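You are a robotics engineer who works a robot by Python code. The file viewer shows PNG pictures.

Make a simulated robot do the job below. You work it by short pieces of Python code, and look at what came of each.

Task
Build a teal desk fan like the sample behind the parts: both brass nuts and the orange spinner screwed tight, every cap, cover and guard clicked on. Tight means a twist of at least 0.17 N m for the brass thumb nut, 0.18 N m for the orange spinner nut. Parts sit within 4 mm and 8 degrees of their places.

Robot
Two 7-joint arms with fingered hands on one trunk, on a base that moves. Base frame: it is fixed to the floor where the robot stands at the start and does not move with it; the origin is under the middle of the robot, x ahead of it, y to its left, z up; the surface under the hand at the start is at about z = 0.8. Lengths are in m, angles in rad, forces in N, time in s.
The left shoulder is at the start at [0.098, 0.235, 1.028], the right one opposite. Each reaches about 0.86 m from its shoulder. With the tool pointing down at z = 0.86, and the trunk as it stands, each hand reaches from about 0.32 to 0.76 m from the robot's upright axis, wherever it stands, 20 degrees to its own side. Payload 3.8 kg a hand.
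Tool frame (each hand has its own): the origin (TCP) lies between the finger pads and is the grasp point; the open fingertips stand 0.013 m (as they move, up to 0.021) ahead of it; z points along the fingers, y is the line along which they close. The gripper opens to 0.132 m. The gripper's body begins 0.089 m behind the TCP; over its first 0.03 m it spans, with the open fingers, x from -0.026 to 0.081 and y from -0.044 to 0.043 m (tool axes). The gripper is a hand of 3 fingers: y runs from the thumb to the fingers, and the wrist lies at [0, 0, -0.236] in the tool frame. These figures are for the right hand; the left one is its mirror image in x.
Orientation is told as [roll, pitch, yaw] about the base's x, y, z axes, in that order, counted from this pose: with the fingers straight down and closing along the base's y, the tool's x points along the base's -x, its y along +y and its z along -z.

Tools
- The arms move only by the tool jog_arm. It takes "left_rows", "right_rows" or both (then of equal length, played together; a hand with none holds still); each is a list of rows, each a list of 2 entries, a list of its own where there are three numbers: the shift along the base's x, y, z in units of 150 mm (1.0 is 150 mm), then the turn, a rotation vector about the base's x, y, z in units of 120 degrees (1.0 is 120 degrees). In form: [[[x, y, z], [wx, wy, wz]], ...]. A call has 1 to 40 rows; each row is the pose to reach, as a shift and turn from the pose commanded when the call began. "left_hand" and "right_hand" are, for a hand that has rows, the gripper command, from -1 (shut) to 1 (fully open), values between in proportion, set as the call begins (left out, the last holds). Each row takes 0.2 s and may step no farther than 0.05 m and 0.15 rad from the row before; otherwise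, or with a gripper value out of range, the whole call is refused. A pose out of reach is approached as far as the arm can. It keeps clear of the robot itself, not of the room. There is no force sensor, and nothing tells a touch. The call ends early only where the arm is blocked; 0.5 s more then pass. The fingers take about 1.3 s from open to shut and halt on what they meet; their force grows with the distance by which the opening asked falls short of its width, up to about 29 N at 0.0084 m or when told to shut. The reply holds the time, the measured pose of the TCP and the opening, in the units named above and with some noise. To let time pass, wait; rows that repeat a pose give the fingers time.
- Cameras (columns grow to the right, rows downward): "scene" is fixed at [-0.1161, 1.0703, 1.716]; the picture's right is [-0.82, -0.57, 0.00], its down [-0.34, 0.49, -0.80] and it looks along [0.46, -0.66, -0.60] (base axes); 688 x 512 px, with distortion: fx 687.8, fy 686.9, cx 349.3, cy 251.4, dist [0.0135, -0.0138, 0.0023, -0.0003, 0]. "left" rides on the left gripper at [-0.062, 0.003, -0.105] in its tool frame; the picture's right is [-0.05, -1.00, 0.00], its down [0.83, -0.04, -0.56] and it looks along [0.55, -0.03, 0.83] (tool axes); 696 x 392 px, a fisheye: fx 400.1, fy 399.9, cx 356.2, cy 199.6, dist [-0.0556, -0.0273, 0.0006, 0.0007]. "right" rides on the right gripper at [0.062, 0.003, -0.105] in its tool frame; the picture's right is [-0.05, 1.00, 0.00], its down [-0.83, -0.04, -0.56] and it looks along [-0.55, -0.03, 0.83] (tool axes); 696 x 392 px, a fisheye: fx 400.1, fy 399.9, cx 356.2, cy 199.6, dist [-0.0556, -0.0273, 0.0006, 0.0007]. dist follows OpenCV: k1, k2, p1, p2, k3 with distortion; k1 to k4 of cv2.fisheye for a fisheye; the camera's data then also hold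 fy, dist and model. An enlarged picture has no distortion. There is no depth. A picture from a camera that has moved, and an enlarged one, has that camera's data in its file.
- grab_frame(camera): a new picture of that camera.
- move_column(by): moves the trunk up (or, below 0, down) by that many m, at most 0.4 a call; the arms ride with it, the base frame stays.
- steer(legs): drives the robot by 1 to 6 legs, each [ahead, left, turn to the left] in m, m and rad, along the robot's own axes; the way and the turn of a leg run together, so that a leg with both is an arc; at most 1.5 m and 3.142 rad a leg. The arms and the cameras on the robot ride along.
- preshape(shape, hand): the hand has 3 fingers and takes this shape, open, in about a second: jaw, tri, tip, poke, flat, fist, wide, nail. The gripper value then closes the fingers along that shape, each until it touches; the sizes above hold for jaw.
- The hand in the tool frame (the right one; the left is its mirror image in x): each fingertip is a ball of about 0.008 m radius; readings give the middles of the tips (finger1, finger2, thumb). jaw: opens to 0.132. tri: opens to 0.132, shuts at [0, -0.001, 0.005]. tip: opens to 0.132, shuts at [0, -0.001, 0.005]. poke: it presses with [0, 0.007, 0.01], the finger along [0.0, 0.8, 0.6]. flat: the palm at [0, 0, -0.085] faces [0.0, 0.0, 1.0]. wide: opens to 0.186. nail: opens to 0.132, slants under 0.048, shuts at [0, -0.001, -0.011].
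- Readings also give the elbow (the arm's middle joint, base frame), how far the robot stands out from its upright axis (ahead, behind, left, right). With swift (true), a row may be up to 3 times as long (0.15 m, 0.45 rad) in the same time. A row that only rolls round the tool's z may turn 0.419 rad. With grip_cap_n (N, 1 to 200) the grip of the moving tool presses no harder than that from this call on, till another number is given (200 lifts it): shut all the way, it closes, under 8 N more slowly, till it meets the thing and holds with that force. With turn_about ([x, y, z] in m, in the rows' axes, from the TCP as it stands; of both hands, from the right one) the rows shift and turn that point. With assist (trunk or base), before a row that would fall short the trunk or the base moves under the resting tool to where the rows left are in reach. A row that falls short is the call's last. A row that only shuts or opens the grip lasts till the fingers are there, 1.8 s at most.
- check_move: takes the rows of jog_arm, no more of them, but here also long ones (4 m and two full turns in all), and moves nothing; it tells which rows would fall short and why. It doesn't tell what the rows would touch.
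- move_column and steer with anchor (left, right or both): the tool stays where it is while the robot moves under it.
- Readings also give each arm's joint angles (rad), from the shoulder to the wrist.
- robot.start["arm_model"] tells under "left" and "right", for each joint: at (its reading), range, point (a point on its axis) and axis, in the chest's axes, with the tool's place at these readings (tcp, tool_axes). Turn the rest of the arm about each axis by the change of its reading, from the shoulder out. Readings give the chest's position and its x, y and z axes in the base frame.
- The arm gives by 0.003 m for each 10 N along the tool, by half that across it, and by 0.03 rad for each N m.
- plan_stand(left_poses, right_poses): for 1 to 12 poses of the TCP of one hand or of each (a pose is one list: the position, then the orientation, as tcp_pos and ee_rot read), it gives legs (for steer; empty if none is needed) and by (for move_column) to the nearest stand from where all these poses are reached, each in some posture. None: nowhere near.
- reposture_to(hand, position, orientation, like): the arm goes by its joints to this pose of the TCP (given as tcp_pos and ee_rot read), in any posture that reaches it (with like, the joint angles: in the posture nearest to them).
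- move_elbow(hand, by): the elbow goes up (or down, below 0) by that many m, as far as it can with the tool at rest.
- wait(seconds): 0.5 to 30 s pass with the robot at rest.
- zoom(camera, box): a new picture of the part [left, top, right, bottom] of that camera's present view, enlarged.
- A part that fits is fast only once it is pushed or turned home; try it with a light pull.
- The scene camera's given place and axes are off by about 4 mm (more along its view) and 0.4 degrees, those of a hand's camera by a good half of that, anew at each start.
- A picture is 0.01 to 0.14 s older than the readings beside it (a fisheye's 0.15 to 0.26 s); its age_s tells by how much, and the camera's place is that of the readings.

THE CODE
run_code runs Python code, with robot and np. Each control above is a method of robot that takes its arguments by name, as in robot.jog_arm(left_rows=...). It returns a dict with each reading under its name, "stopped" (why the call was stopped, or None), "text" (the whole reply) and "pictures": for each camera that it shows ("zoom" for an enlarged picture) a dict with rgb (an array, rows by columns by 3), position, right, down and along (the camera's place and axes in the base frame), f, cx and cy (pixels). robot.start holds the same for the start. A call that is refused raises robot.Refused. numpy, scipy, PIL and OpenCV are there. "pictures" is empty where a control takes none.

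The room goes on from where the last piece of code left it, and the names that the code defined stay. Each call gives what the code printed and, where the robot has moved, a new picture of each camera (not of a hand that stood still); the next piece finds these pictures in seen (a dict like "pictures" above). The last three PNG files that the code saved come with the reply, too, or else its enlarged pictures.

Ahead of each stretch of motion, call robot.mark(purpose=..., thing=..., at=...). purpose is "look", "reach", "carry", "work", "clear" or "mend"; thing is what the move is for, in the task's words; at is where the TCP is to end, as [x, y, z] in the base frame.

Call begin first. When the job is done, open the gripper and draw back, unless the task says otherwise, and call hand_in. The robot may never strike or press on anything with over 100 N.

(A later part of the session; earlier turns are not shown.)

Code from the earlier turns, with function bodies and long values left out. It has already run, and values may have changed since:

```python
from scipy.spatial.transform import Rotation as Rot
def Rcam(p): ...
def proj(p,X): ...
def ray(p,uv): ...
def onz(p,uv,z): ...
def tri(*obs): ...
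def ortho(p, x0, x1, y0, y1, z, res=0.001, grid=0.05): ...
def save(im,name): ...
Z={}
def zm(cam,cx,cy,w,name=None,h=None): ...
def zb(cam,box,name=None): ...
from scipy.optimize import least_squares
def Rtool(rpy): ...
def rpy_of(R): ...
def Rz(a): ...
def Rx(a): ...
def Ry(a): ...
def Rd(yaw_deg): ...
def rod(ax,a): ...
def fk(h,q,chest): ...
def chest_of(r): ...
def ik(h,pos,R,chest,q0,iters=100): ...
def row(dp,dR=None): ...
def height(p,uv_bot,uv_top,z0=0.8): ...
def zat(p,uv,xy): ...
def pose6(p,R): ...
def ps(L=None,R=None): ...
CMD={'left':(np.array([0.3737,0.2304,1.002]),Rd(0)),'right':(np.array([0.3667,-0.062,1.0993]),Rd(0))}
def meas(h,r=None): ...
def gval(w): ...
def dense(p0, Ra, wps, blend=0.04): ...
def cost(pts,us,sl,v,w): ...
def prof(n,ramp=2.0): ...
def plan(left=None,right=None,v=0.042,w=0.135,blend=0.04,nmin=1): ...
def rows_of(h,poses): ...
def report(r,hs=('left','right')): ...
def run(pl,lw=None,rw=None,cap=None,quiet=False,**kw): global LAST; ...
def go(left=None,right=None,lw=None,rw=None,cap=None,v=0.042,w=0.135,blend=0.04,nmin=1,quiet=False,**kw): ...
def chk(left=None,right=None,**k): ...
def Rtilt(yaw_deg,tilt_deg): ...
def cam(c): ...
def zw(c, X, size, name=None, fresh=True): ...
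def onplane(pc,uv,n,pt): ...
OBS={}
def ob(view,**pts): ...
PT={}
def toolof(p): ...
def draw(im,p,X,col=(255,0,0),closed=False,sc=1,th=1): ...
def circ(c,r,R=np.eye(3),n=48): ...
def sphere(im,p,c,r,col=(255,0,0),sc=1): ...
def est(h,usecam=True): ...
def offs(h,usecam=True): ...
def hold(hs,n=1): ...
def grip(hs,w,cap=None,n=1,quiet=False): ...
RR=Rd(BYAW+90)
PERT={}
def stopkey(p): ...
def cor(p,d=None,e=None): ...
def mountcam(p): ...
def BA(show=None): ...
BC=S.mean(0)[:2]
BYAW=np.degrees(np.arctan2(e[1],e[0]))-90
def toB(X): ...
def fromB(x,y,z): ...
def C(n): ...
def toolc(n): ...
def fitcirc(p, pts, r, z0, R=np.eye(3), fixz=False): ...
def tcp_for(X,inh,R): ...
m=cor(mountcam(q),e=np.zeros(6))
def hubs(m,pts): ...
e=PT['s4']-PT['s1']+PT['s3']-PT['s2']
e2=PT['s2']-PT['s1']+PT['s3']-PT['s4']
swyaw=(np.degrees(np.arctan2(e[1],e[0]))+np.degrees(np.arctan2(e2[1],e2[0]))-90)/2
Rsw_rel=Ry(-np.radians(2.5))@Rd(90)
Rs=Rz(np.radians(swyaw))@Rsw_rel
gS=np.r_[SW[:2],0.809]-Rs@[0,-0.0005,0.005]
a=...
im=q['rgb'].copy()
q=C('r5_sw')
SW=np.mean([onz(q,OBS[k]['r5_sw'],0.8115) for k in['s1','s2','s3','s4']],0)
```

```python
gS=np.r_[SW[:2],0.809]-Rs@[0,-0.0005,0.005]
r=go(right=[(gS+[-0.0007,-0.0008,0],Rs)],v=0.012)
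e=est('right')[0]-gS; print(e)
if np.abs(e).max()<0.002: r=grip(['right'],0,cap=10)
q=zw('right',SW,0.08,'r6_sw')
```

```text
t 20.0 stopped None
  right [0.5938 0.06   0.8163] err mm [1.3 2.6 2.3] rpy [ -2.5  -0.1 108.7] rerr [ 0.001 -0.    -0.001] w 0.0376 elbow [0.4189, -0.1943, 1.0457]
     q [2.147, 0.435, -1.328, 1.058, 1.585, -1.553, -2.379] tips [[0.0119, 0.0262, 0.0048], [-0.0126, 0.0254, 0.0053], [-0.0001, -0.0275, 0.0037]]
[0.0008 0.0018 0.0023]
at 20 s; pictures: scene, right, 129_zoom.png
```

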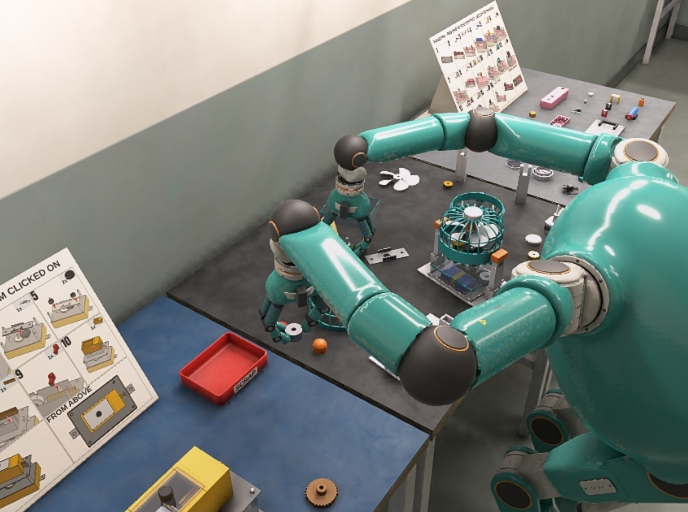

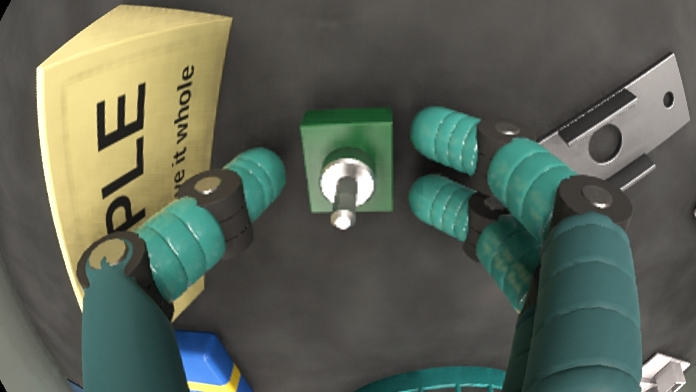

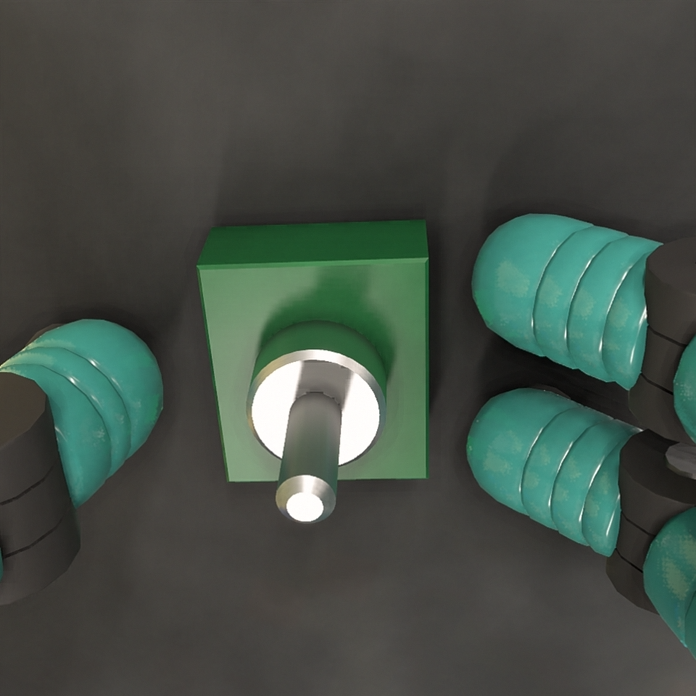

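```python
r=go(right=[(CMD['right'][0]-[0.0005,0.0015,0.0018],Rs)],quiet=True)
e=est('right')[0]-gS; print(e,r['t'],r['chest position'])
if np.abs(e).max()<0.002: r=grip(['right'],0,cap=10)
q=zw('right',SW,0.08,'r6_sw')
```

```text
[-0.0009  0.0007  0.0008] 20.6 [0.0506, -0.0002, 1.0239]
t 22.1 stopped None
  right [0.5916 0.0587 0.8146] err mm [-0.4  2.8  2.4] rpy [ -2.1  -0.1 108.6] rerr [-0.     0.007 -0.003] w 0.0226 elbow [0.4195, -0.1961, 1.0454]
     q [2.143, 0.438, -1.325, 1.063, 1.588, -1.559, -2.377] tips [[0.0123, 0.0195, 0.0055], [-0.0121, 0.0204, 0.0051], [0.0005, -0.0187, 0.0047]]
at 22 s; pictures: scene, right, 135_zoom.png
```

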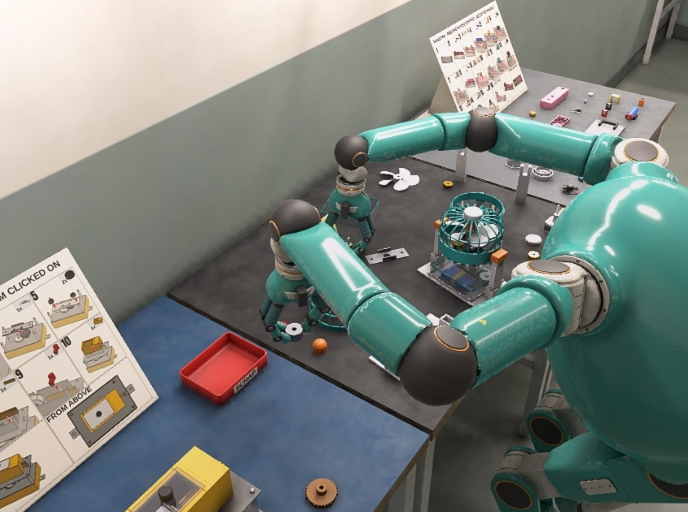

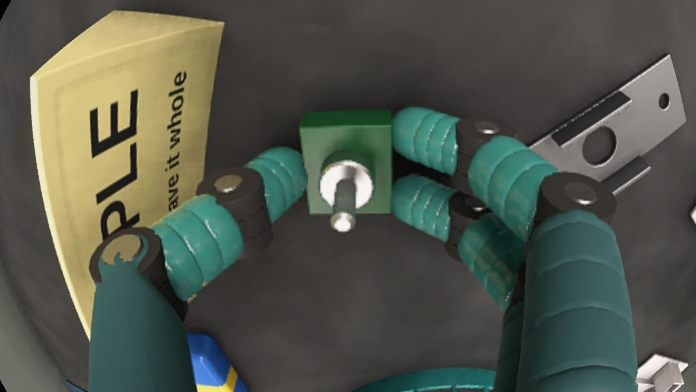

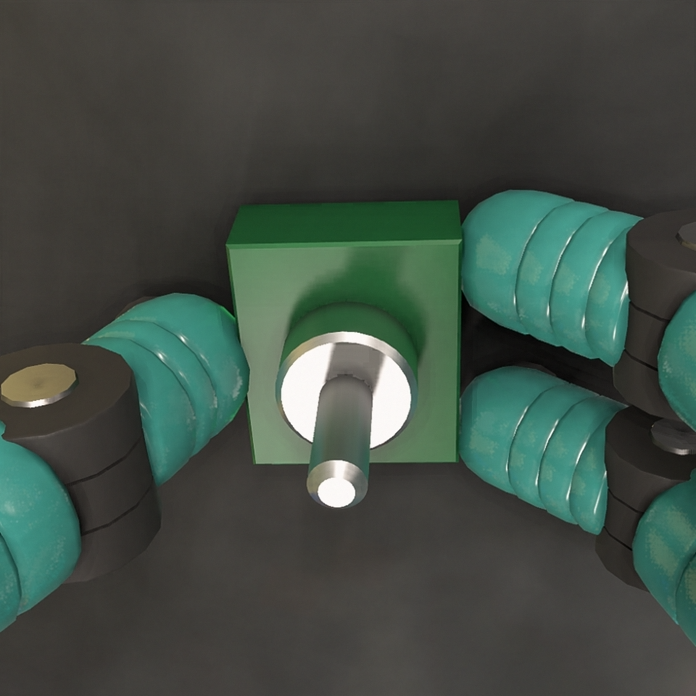

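```python
Rp=Rz(np.radians(BYAW))@Rsw_rel
inS=Rs.T@(SW-gS)
T=tcp_for(fromB(-0.023,0,0.8165),inS,Rp); print(T)
robot.mark(purpose='carry',thing='green switch to its pocket',at=list(T))
c=CMD['right'][0]
a=dict(right=[(c+[-0.003,0,0.085],Rs),((0.43,0.16,0.915),Rz(np.radians(3))@Rsw_rel),(T+[0.02,-0.005,0.075],Rp),(T+[0,0,0.036],Rp)],blend=0.045)
r=go(**a)
q=zw('right',fromB(-0.023,0,0.83),0.11,'r7'); q2=zw('left',fromB(-0.023,0,0.83),0.13,'l7')
```

```text
[0.2748 0.2399 0.819 ]
t 25.2 stopped None
  right [0.2735 0.2409 0.855 ] err mm [-1.3  1.   0. ] rpy [-2.5  0.1 78.9] rerr [-0.001  0.001 -0.003] w 0.0225 elbow [0.3506, -0.044, 1.1001]
     q [2.436, -0.014, -1.306, 1.436, 1.745, -1.543, -0.977] tips [[0.0121, 0.0192, 0.0044], [-0.0127, 0.0186, 0.0051], [0.0005, -0.0187, 0.0047]]
at 25 s; pictures: scene, right, 139_zoom.png, 141_zoom.png
```

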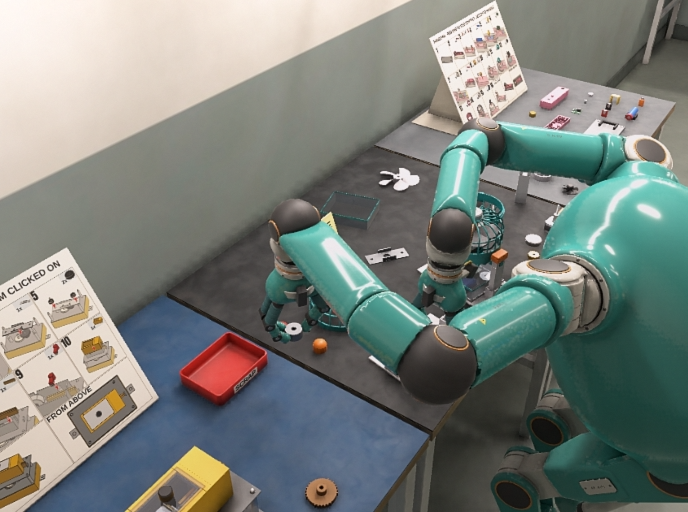

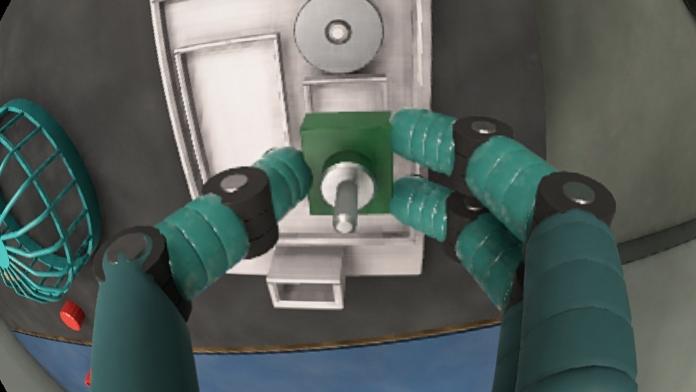

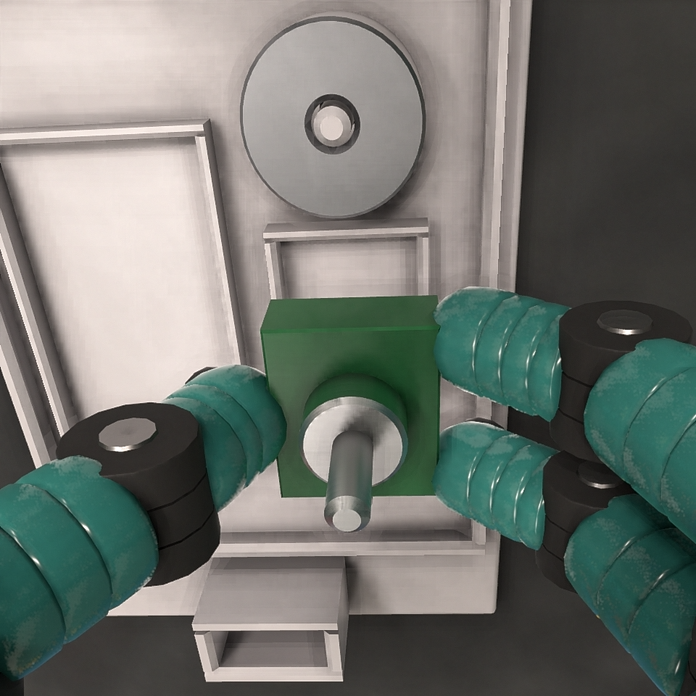

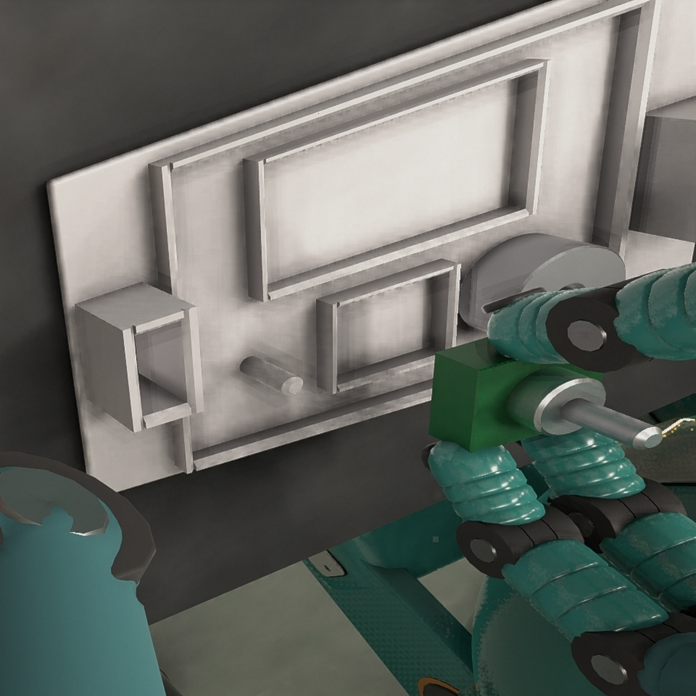

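```python
BM={'pegL':(-23,37,821.7),'pegR':(-23,-37,821.7),'rim1':(51.4,61.2,810.3),'rim2':(51.4,-61.2,810.3),'rim3':(-51.4,61.2,810.3),'rim4':(-51.4,-61.2,810.3),
'pk1':(-7.4,17.2,810),'pk2':(-7.4,-17.2,810),'pk3':(-38.7,17.2,810),'pk4':(-38.7,-17.2,810),'bt1':(43.3,36.5,810),'bt2':(43.3,-36.5,810),'bt3':(0,36.5,810),'bt4':(0,-36.5,810),
'sRa':(16.8,-85.6,828.5),'sRb':(-16.8,-85.6,828.5),'sRc':(-16.8,-66,828.5),'sRd':(16.8,-66,828.5),'sLa':(16.8,85.6,828.5),'sLb':(-16.8,85.6,828.5),'sLc':(-16.8,66,828.5),'sLd':(16.8,66,828.5)}
BM={k:np.array(v)/1000 for k,v in BM.items()}
def fitpose(obs,t0,Ra,sig=(1,1,1,1,1,1),show=True):
    # obs: list of (camera dict, model point, uv); sig: prior sd on x,y,z,rx,ry,rz
    sig=np.array(sig,float)
    def f(x):
        R=Rot.from_rotvec(x[3:]).as_matrix()@Ra; t=t0+x[:3]
        return np.r_[np.concatenate([proj(p,t+R@np.array(m))[0]-uv for p,m,uv in obs]),x/sig]
    s=least_squares(f,np.zeros(6),x_scale=0.001); x=s.x; R=Rot.from_rotvec(x[3:]).as_matrix()@Ra
    if show: print(' fit',t0+x[:3],'rpy',np.round(Rot.from_matrix(R).as_euler('xyz',degrees=True),1),'res',np.round(s.fun[:-6],0).astype(int).tolist())
    return t0+x[:3],R
def fitbase(views,setit=False,zs=1e-5):
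    global BC,BYAW
    obs=[(C(v),BM[k],uv) for v,d in views.items() for k,uv in d.items()]
    t,R=fitpose(obs,np.r_[BC,0],Rz(np.radians(BYAW)),(1,1,zs,1e-6,1e-6,1))
    if setit: BC=t[:2]; BYAW=Rot.from_matrix(R).as_euler('xyz',degrees=True)[2]
    return t,R
vb={'r7':dict(pegR=(331,126),pk2=(263,236),pk4=(428,229),bt4=(211,128),rim3=(485,555),sLa=(206,681),sLb=(343,679),sLc=(338,624),sLd=(192,626)),
    'l7':dict(pegL=(291,385),pk1=(332,305),pk2=(461,264),pk3=(332,394),bt1=(259,162),bt2=(551,60),bt3=(263,300),bt4=(537,213),rim1=(162,167),rim3=(188,473),sLa=(124,331),sLd=(196,306),sLc=(202,412),sLb=(135,432))}
for v in vb: fitbase({v:vb[v]})
sw={'s1':(-.0132,-.015,0),'s2':(-.0132,.015,0),'s3':(.0132,.015,0),'s4':(.0132,-.015,0),'sh':(0,0,0.0241),'b4':(.0132,-.015,-.012),'b1':(-.0132,-.015,-.012),'b3':(.0132,.015,-.012),'b2':(-.0132,.015,-.012)}
vs={'r7':dict(s4=(261,332),s1=(439,327),s2=(437,495),s3=(281,497),sh=(346,519),b4=(271,299),b1=(437,295)),'l7':dict(s3=(476,371),s2=(471,451),b3=(437,353),b2=(429,433),sh=(650,438))}
for vv in(['r7'],['l7'],['r7','l7']):
    t,R=fitpose([(C(v),sw[k],uv) for v in vv for k,uv in vs[v].items()],fromB(-0.023,0,0.852),Rz(np.radians(BYAW)),(1,1,.001,.01,.01,1)); print(vv,toB(t)*1000)
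print(toolc('r7')[0],est('right')[0])
```

```text
fit [0.2985 0.2376 0.    ] rpy [  0.    0.  -10.9] res [1, 7, 1, 0, 0, 1, -2, 1, -2, -4, 2, -4, 0, -2, -1, -4, 2, -5]
 fit [0.2992 0.235  0.    ] rpy [ -0.   -0.  -10.8] res [2, 1, 0, -2, -2, -1, 0, 0, -2, 0, -1, 1, 0, 3, -3, 2, 1, 0, 0, -1, 0, -1, 2, 0, 3, -2, 0, 0]
 fit [0.2727 0.2419 0.8517] rpy [ -1.3  -0.4 -11.6] res [-2, 0, 2, 1, 1, 0, 0, 0, 0, -2, -1, 1, 1, 1]
['r7'] [-26.1581   1.513  851.7062]
 fit [0.274  0.2396 0.8516] rpy [-0.4 -1.2 -9.9] res [3, -1, 1, 3, -3, -1, 1, 0, -1, -1]
['l7'] [-24.4436  -0.4616 851.5912]
 fit [0.2728 0.2411 0.8527] rpy [ -1.3  -0.5 -12.4] res [-5, -3, 2, 0, -2, 0, -5, -1, -3, -3, -3, -3, 0, -1, 3, 3, -3, 10, -2, 3, -2, 6, -4, 8]
['r7', 'l7'] [-25.8692   0.7193 852.6973]
[0.2726 0.242  0.8552] [0.273  0.2415 0.8554]
at 25 s; pictures: none, as the robot has not moved
```

```python
for v in vb: fitbase({v:vb[v]},zs=1)
for v in ['r3_a','r3_b','l3_base','l_base','r_base']:
    fitbase({v:{k:OBS[k][v] for k in BM if k in OBS and v in OBS[k]}},zs=1)
for v in vb: ob(v,**vb[v])
ob('r7',**{'h7'+k:uv for k,uv in vs['r7'].items()}); ob('l7',**{'h7'+k:uv for k,uv in vs['l7'].items()})
BA(['pegL','pegR','h7s2','h7s3','h7sh'])
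print(); print({k[0]+str(k[1]):np.round(v*1000,1) for k,v in PERT.items()})
```

```text
fit [0.2981 0.2369 0.0019] rpy [  0.   0. -11.] res [2, 4, 0, -1, 2, 0, -4, -2, -1, -2, 1, 0, 0, 2, -1, -1, 0, -2]
 fit [0.3001 0.2358 0.0013] rpy [ -0.   -0.  -10.9] res [2, 2, 0, -2, -1, -1, 0, 0, -2, 0, 0, -1, -1, 3, -1, 2, 0, -1, -1, 0, -1, -1, 1, 0, 3, -1, -1, 0]
 fit [0.2976 0.2354 0.0001] rpy [  0.   0. -11.] res [1, 1, -2, 0, -1, 0, 0, 1, 1, -1, 1, -1, -3, 0, -1, 1, 0, 0, 1, -1, 1, 0]
 fit [0.2975 0.2352 0.0004] rpy [ -0.  -0. -11.] res [1, 1, 0, 0, 1, -1, 2, -1, -2, 1, 1, 0, -1, 1, -1, -1, -1, 0]
 fit [ 0.2974  0.2353 -0.    ] rpy [ -0.    0.  -10.9] res [-1, 1, -1, 0, 3, 0, 0, -1, -1, -1, 0, -2, 1, -2, 0, -1, 0, 0, 1, 0, 0, -1, 0, -2, -2, 1, -1, 2, 0, 0, 0, 0, -1, 1, -1, 0, 1, 1, -1, 2, 1, 1, 1, -1]
 fit [0.2978 0.2354 0.0006] rpy [ -0.    0.  -10.9] res [0, 0, 1, 0, 0, -1, 1, 1, 0, -3, 2, -2, 1, -2, -1, 2, 0, 0, 0, 2, 0, 0, -1, 1, -1, 1, 0, 2, 0, 0, 0, 0, -1, -2, 1, -1, 1, 0, 0, 0, -1, 1, -1, 1]
 fit [0.2977 0.2347 0.001 ] rpy [ -0.    0.  -10.8] res [1, -1, 1, 0, 0, 1, -2, 1, 1, 1, -1, -2]
left [ 0.14  1.78 -4.17  0.88 -0.4  -2.45] sd [0.46 0.6  0.95 1.8  1.45 1.32]
right [ 1.67 -0.71  6.44 -0.71  1.83 -2.1 ] sd [0.4  0.54 0.9  1.63 1.58 1.39]
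scene [ 1.02  0.36 -4.49  0.51 -3.52  0.25] sd [2.6  2.74 2.6  1.72 1.75 1.65]
pert rms [0.29 0.5  0.18 1.37 0.38 0.72]
rms 0.78 big [('l7', 'bt4', array([-1.1,  2.7])), ('l7', 'h7s3', array([ 0.2, -2.7])), ('l_base', 'bt4', array([-0.4,  2.6])), ('r_base', 'bt4', array([-0.2, -3.1]))]
pegL [0.2825 0.2763 0.8222]; pegR [0.2682 0.2031 0.8221]; h7s2 [0.2625 0.2571 0.8514]; h7s3 [0.2879 0.2524 0.8513]; h7sh [0.272  0.2405 0.8765]; 
{'left0.437': array([-0.1, -0.1, -0. ,  0.7,  0.2, -1.6]), 'left0.4783': array([-0.8, -0.2, -0.3,  2.5, -0.2, -0.9]), 'left0.7545': array([ 0.3,  0.3,  0. , -0.6,  0.1,  1. ]), 'left0.7616': array([-0.1,  0.2,  0. , -0.3, -0.1, -0. ]), 'right0.2496': array([ 0.4,  0.4, -0. , -0.3,  0.8, -0.3]), 'right0.3037': array([ 0.3,  0.2,  0.4, -0.9,  0.5, -0.4]), 'right0.4966': array([ 0. ,  0.5, -0.3, -1.1,  0.3,  0.8]), 'right0.4986': array([-0.1, -0.2, -0. ,  0.3, -0.1, -0. ]), 'right0.6063': array([-0.1, -0.5, -0. ,  0.5, -0.6, -0. ]), 'left0.4794': array([ 0.3,  0.2,  0.2, -2.7, -0.4,  0.7]), 'right0.2528': array([ 0. , -1.3, -0. ,  2. ,  0.3, -0.3])}
at 25 s; pictures: none, as the robot has not moved
```

```python
p0=est('right')[0]
r=go(right=[(CMD['right'][0]+[0.0026,-0.0003,-0.0275],Rp)],v=0.01)
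print(est('right')[0]-p0)
q=zw('right',fromB(-0.023,0,0.815),0.08,'r8'); q2=zw('left',fromB(-0.023,0,0.815),0.08,'l8')
```

```text
t 26.6 stopped None
  right [0.2783 0.2406 0.827 ] err mm [ 0.9  1.  -0.5] rpy [-2.3 -0.2 79. ] rerr [ 0.004  0.003 -0.001] w 0.0225 elbow [0.3582, -0.0435, 1.0856]
     q [2.388, -0.023, -1.347, 1.442, 1.702, -1.51, -0.979] tips [[0.0121, 0.0192, 0.0044], [-0.0127, 0.0186, 0.0051], [0.0005, -0.0187, 0.0047]]
[ 0.0054 -0.0011 -0.0277]
at 27 s; pictures: scene, right, 148_zoom.png, 150_zoom.png
```

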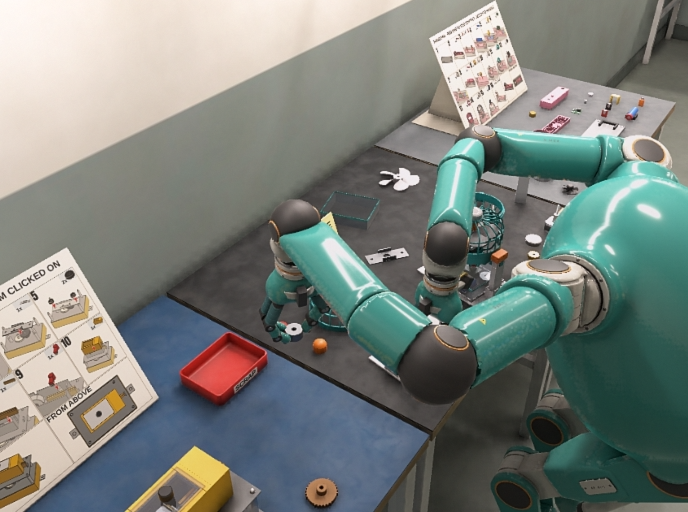

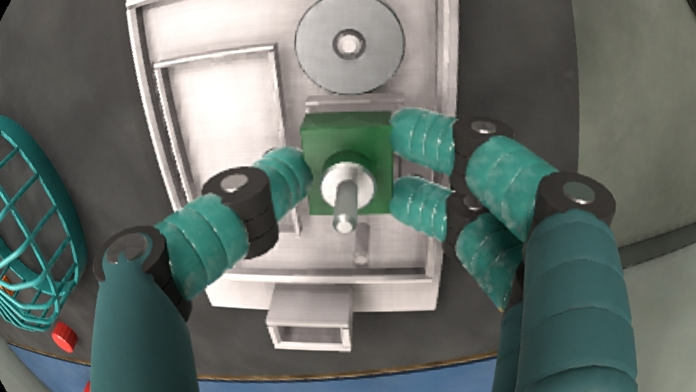

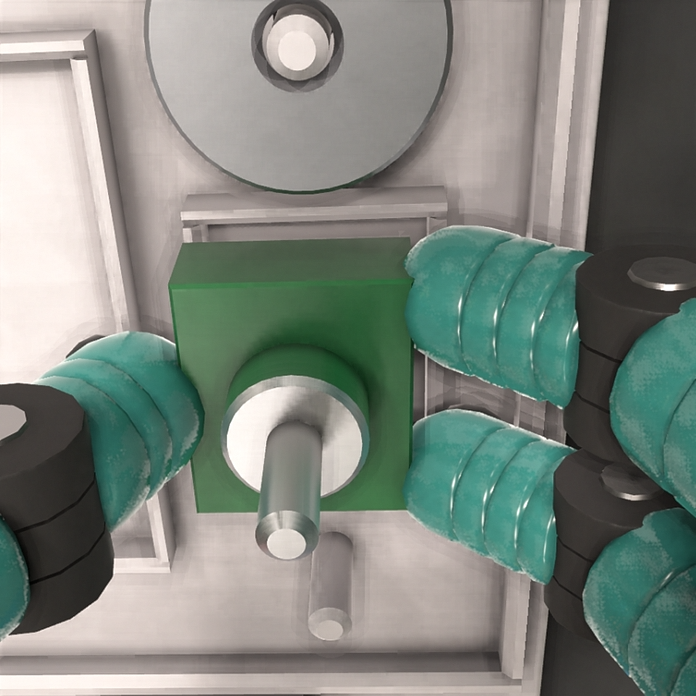

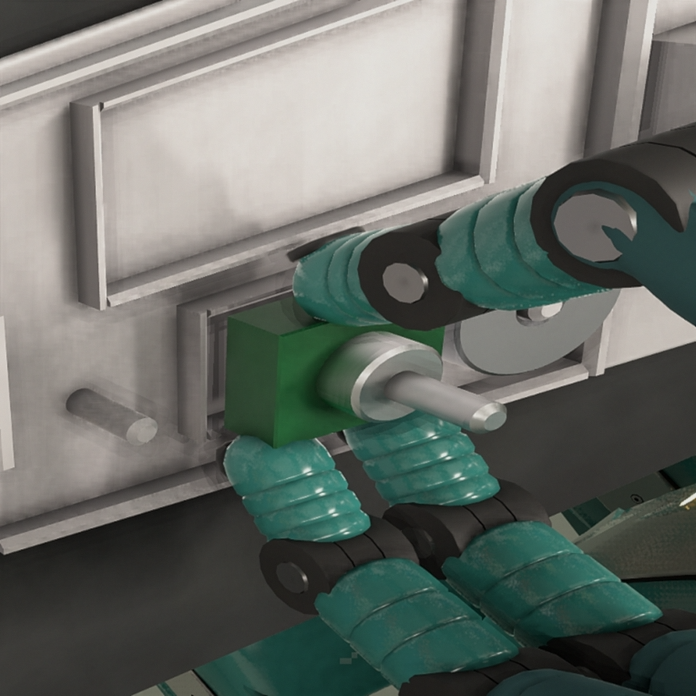

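```python
def rel(view,bobs,model,oobs,t0,Ra,sig,zs=0.002):
    # pose of a part in the base-plate frame, from one picture
    tb,Rb=fitbase({view:bobs},zs=zs)
    t,R=fitpose([(C(view),model[k],uv) for k,uv in oobs.items()],t0+[0,0,tb[2]],Ra,sig)
    d=Rb.T@(t-tb); print(view,'in base frame mm',np.round(d*1000,1),'rpy',np.round(Rot.from_matrix(Rb.T@R).as_euler('xyz',degrees=True),1)); return d
t0=fromB(-0.023,0,0.824); Rb=Rz(np.radians(BYAW))
rel('r8',dict(pk2=(181,219),pk4=(446,209),pegR=(295,48),pegL=(328,628),bt4=(97,45),bt3=(172,572)),sw,dict(s4=(171,286),s1=(413,279),s2=(412,512),s3=(197,512),sh=(286,542),b4=(183,242),b1=(411,238)),t0,Rb,(1,1,.001,.01,.01,1),0.0005)
rel('l8',dict(pegL=(143,431),pk1=(199,312),pk3=(200,441),bt1=(91,105),bt3=(100,310),bt4=(493,182),rim4=(600,374)),sw,dict(s3=(279,335),s2=(273,447),b3=(228,316),b2=(224,426),sh=(493,417)),t0,Rb,(1,1,.001,.01,.01,1),0.0005)
```

```text
fit [ 0.2993  0.2348 -0.0007] rpy [  0.    0.  -11.2] res [-1, -4, 3, -2, 3, 7, 0, -1, -6, -2, 1, -1]
 fit [0.2787 0.2391 0.8243] rpy [ -1.1  -0.3 -11.6] res [-4, 1, 4, 3, 0, -2, 0, 0, 0, -3, 0, 1, 1, 0]
r8 in base frame mm [-21.1   0.2 825. ] rpy [-1.1 -0.3 -0.4]
 fit [ 0.299   0.2355 -0.0004] rpy [  0.   -0.  -11.2] res [0, 0, 0, -1, -1, 1, 1, 0, -1, 0, 0, 1, 1, -1]
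 fit [0.2781 0.2393 0.8248] rpy [  0.6  -1.1 -10.9] res [2, -1, 2, 3, -1, -2, 0, 0, -3, -1]
l8 in base frame mm [-21.3  -0.4 825.2] rpy [ 0.6 -1.1  0.2]
at 27 s; pictures: none, as the robot has not moved
```

```python
p0=est('right')[0]; c=CMD['right'][0]+Rz(np.radians(BYAW))@[-0.0019,0.0001,0]
r=run({'right':[(c,Rp),(c+[0,0,-0.001],Rp),(c+[0,0,-0.003],Rp),(c+[0,0,-0.005],Rp),(c+[0,0,-0.0065],Rp)]})
print(est('right')[0]-p0)
q=zw('right',fromB(-0.023,0,0.815),0.08,'r8'); q2=zw('left',fromB(-0.023,0,0.815),0.08,'l8')
```

```text
t 27.8 stopped None
  right [0.2749 0.2405 0.8219] err mm [-0.6  0.4  0.9] rpy [-2.3 -0.2 79. ] rerr [ 0.004  0.003 -0.001] w 0.0225 elbow [0.3556, -0.0436, 1.0795]
     q [2.381, -0.028, -1.353, 1.447, 1.695, -1.503, -0.972] tips [[0.0121, 0.0192, 0.0044], [-0.0127, 0.0186, 0.0051], [0.0005, -0.0187, 0.0047]]
[-0.0028  0.0003 -0.0048]
at 28 s; pictures: scene, right, 156_zoom.png, 158_zoom.png
```

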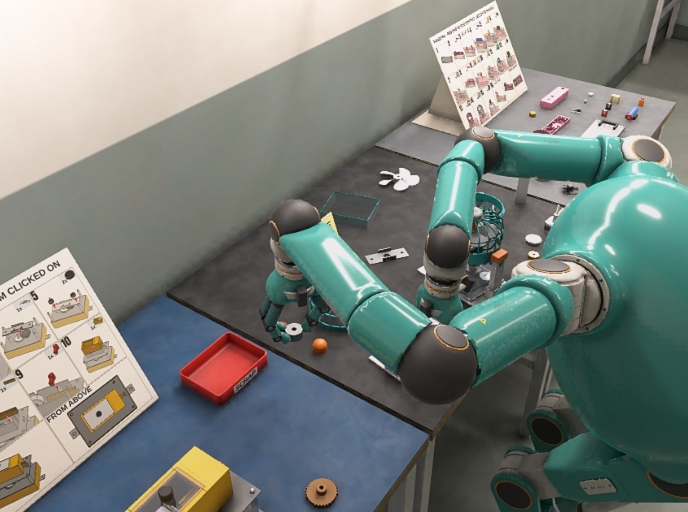

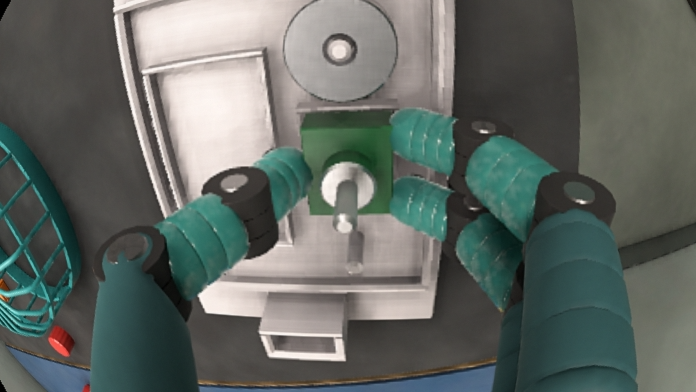

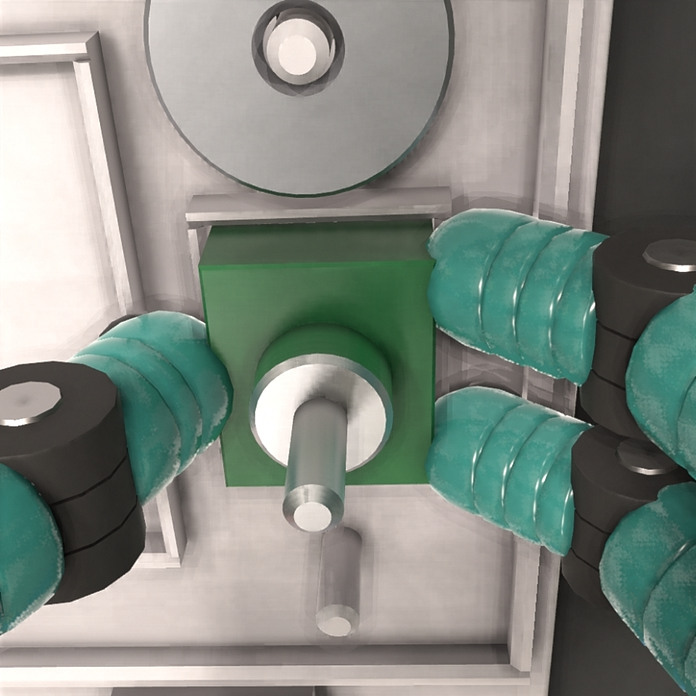

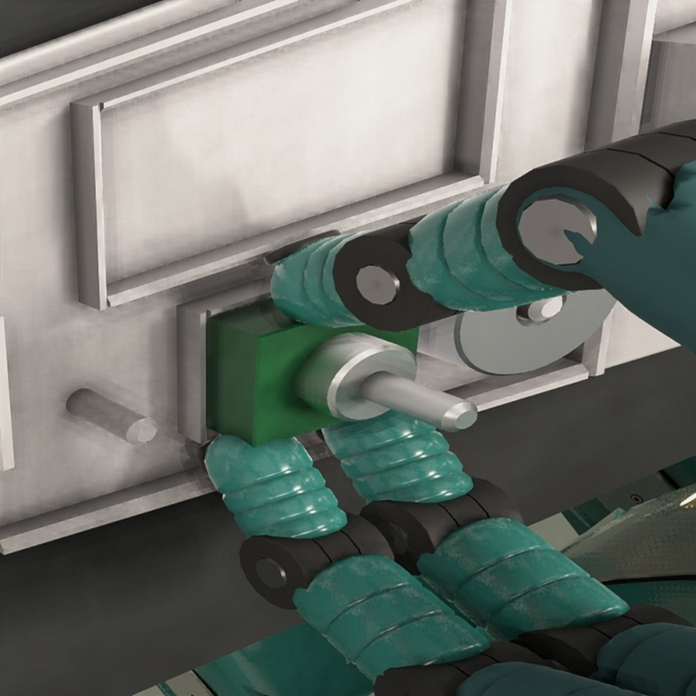

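```python
r=run({'right':[(CMD['right'][0]+[0.0002,0,-0.0015],Rp)]},quiet=True)
robot.mark(purpose='clear',thing='green switch',at=list(CMD['right'][0]+[0,0,0.06]))
r=grip(['right'],0.035)
q=zw('right',fromB(-0.023,0,0.815),0.08,'r8'); q2=zw('left',fromB(-0.023,0,0.815),0.08,'l8')
```

```text
t 30.1 stopped None
  right [0.2783 0.2409 0.8238] err mm [2.6 0.8 4.3] rpy [-2.2 -0.3 78.8] rerr [ 0.007  0.003 -0.005] w 0.0379 elbow [0.3574, -0.0434, 1.0814]
     q [2.379, -0.028, -1.351, 1.442, 1.693, -1.504, -0.976] tips [[0.0121, 0.0251, 0.0045], [-0.0122, 0.0248, 0.0051], [0.0001, -0.0313, 0.0046]]
at 30 s; pictures: scene, right, 163_zoom.png, 165_zoom.png
```

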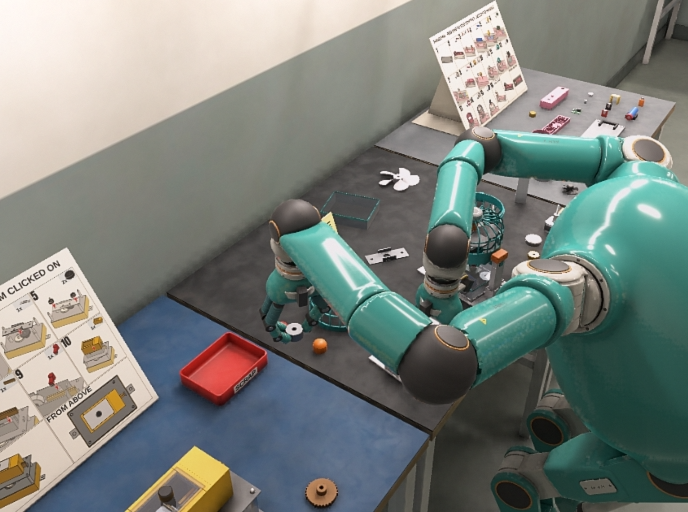

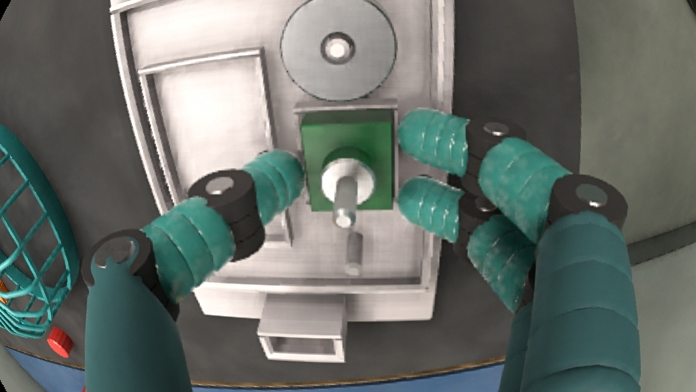

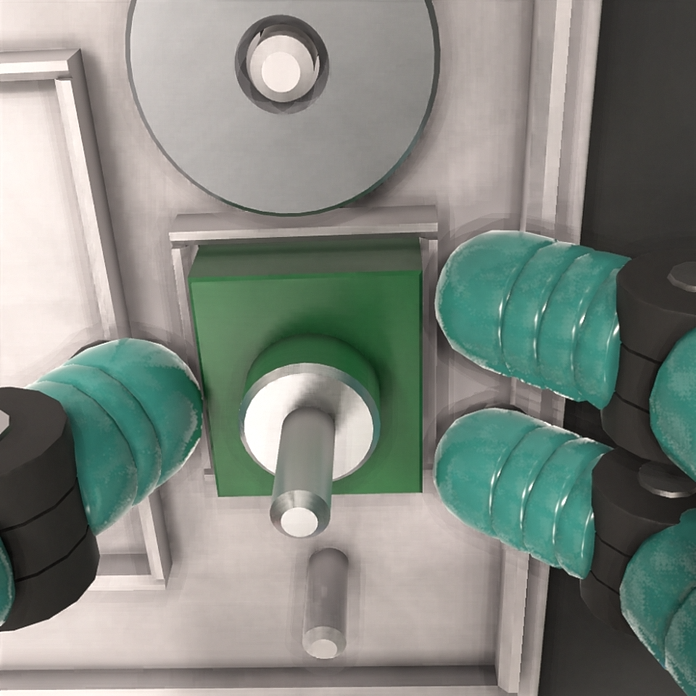

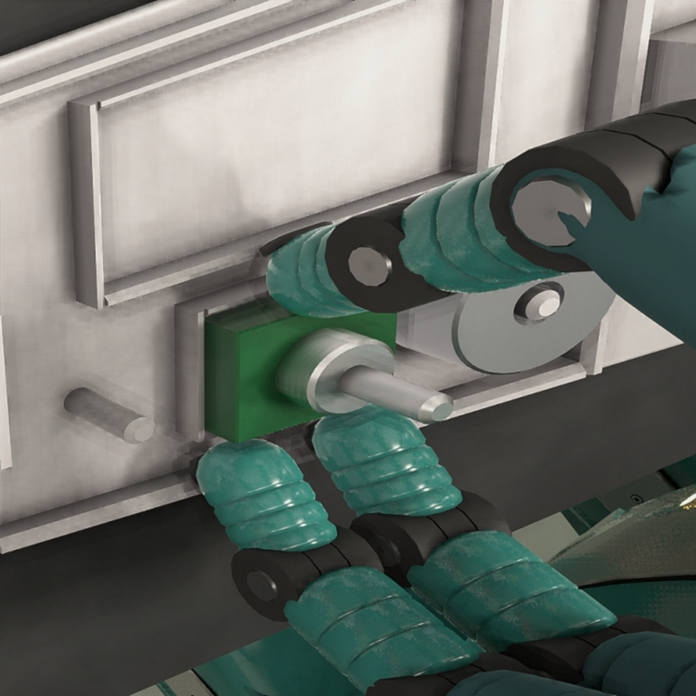

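```python
K=np.array([PT[k] for k in['k1','k2','k3','k4']]); KC=K.mean(0); e=K[1]-K[0]+K[2]-K[3]; e2=K[3]-K[0]+K[2]-K[1]
kyaw=(np.degrees(np.arctan2(e[1],e[0]))-90+np.degrees(np.arctan2(e2[1],e2[0])))/2; print(KC,kyaw,np.linalg.norm(e)/2,np.linalg.norm(e2)/2)
Rk=Rd(kyaw); gK=np.r_[KC[:2],0.8195]-Rk@[0,-0.0005,0.005]
c=CMD['right'][0]
r=go(right=[(c+[0,0,0.03],Rp)],quiet=True,nmin=2); report(r,['right'])
robot.mark(purpose='reach',thing='clear base cover',at=list(gK))
a=dict(right=[(c+[0.01,0,0.09],Rp),((0.45,0.14,0.92),Rd(55)),(gK+[-0.02,0.02,0.09],Rd(kyaw+4)),(gK+[0,0,0.035],Rk)],blend=0.05)
chk(**a); r=go(**a,rw=0.114)
q=zw('right',KC,0.19,'r9_cover'); im=q['rgb'].copy(); draw(im,cor(q),K,closed=True); save(im,'a.png')
```

```text
[ 0.6717 -0.0673  0.8278] 15.638163261904252 0.09663464154204815 0.11674360821365172
t 31.0 stopped None
  right [0.2753 0.2416 0.8487] err mm [-0.4  1.5 -0.8] rpy [-2.3 -0.2 79. ] rerr [ 0.003  0.002 -0.001] w 0.0358 elbow [0.3534, -0.0413, 1.0946]
     q [2.431, -0.012, -1.316, 1.436, 1.742, -1.534, -0.983] tips [[0.0124, 0.0283, 0.0063], [-0.012, 0.0278, 0.0062], [-0.0001, -0.0271, 0.0033]]
16 rows: every row is in reach
right fingertips at the last pose, as now bent (base frame): [[0.653, -0.043, 0.854], [0.676, -0.036, 0.854], [0.679, -0.092, 0.856]]
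t 34.7 stopped None
  right [ 0.6734 -0.0673  0.8599] err mm [ 1.9 -0.5  0.4] rpy [-0.1 -0.1 15.6] rerr [-0.001 -0.002 -0.001] w 0.1127 elbow [0.4209, -0.222, 1.0739]
     q [2.175, 0.539, -1.339, 0.716, 1.646, -1.646, -1.189] tips [[0.0124, 0.0653, 0.0045], [-0.0122, 0.0658, 0.005], [0.0, -0.066, 0.0045]]
at 35 s; pictures: scene, right, a.png
```

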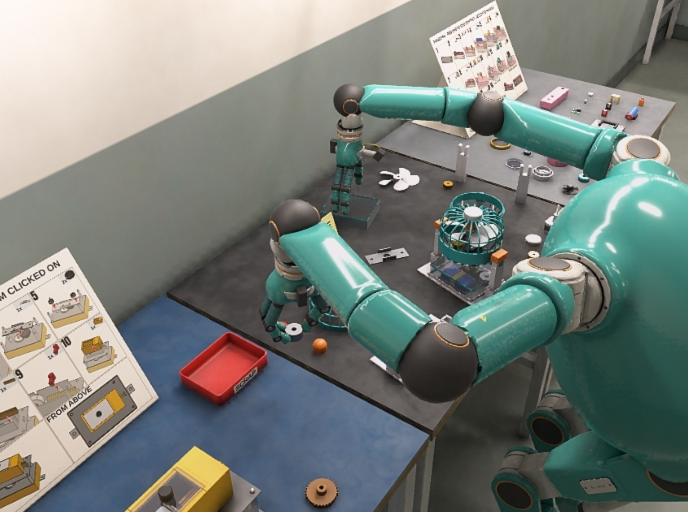

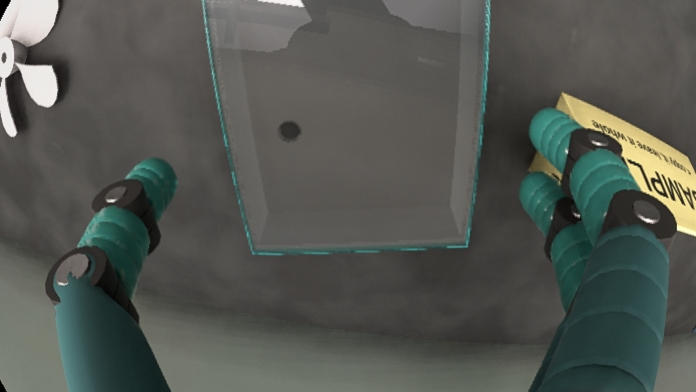

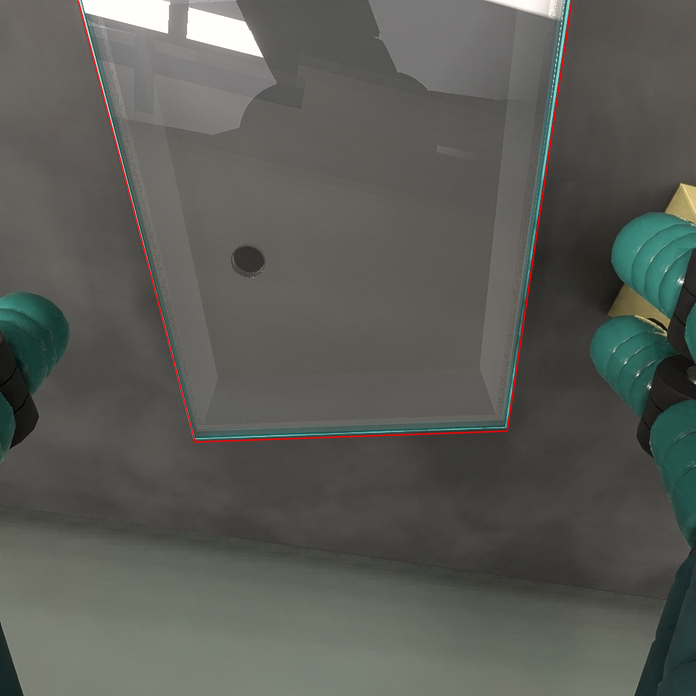

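```python
r=go(right=[(gK+[-0.001,0,-0.001],Rk)],v=0.015)
e=est('right')[0]-gK; print(e)
if np.abs(e).max()<0.003:
    r=grip(['right'],0,cap=18)
    q=zw('right',KC,0.16,'r10_cover')
    print(est('right')[0]-gK)
```

```text
t 36.1 stopped None
  right [ 0.6711 -0.0662  0.8241] err mm [0.6 0.6 0.6] rpy [ 0.  -0.1 15.5] rerr [ 0.001 -0.002 -0.002] w 0.1127 elbow [0.4189, -0.2312, 1.0526]
     q [2.114, 0.543, -1.337, 0.764, 1.618, -1.593, -1.159] tips [[0.0124, 0.0653, 0.0045], [-0.0122, 0.0658, 0.005], [0.0, -0.066, 0.0045]]
[-0.0007  0.0003 -0.0008]
t 37.8 stopped None
  right [ 0.6711 -0.0663  0.8242] err mm [0.6 0.5 0.7] rpy [-0.1 -0.1 15.6] rerr [-0.001 -0.002 -0.001] w 0.0879 elbow [0.4189, -0.2312, 1.0526]
     q [2.115, 0.543, -1.337, 0.764, 1.618, -1.593, -1.159] tips [[0.012, 0.051, 0.0048], [-0.0119, 0.0506, 0.0056], [0.0001, -0.0563, 0.0046]]
[-0.0006  0.0003 -0.0006]
at 38 s; pictures: scene, right, 177_zoom.png
```

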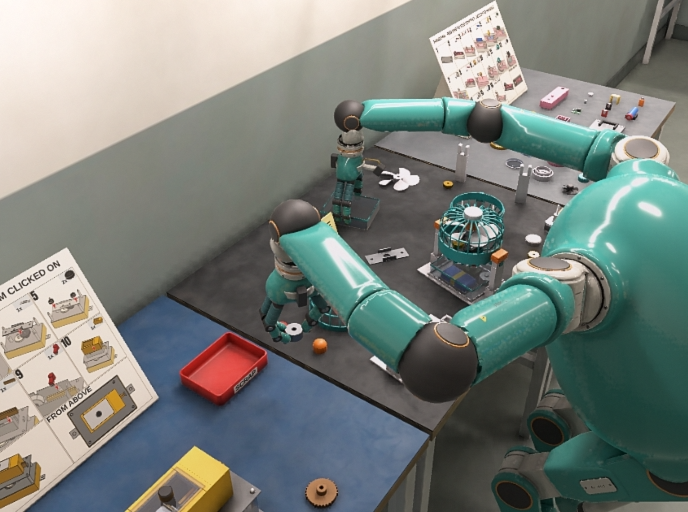

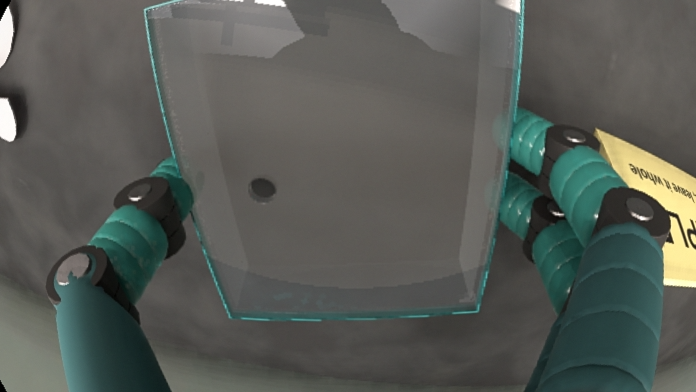

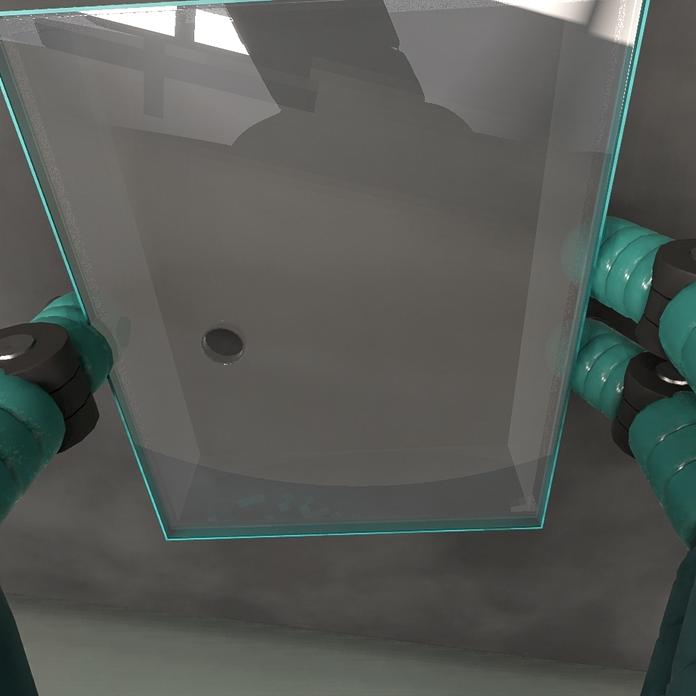

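```python
KM={'k1':(-.0584,-.0484,0),'k2':(-.0584,.0484,0),'k3':(.0584,.0484,0),'k4':(.0584,-.0484,0),'kh':(0,-.023,0)}
def full(c,name):
    q=dict(cam(c)); q['cam']=c; Z[name]=q; return q
full('right','r10_full')
t,R=fitpose([(C('r10_cover'),KM['k4'],(166,540)),(C('r10_cover'),KM['k3'],(543,528)),(C('r10_cover'),KM['kh'],(223,344)),(C('r10_full'),KM['k1'],(146,10))],KC,Rz(np.radians(kyaw)),(1,1,1,1,1,1))
tt,Rt=toolc('r10_cover'); print(Rt.T@(t-tt), KC)
q=zw('right',tt+Rt@[0,0.05,0.0],0.06,'r10_f'); q=zw('scene',KC,0.2,'s10')
```

```text
fit [ 0.6717 -0.0689  0.826 ] rpy [ 0.1 -1.  15.9] res [1, 0, 0, 0, -1, 0, 0, -1]
[ 0.0003 -0.0022 -0.0029] [ 0.6717 -0.0673  0.8278]
at 38 s; pictures: 182_zoom.png, 184_zoom.png
```

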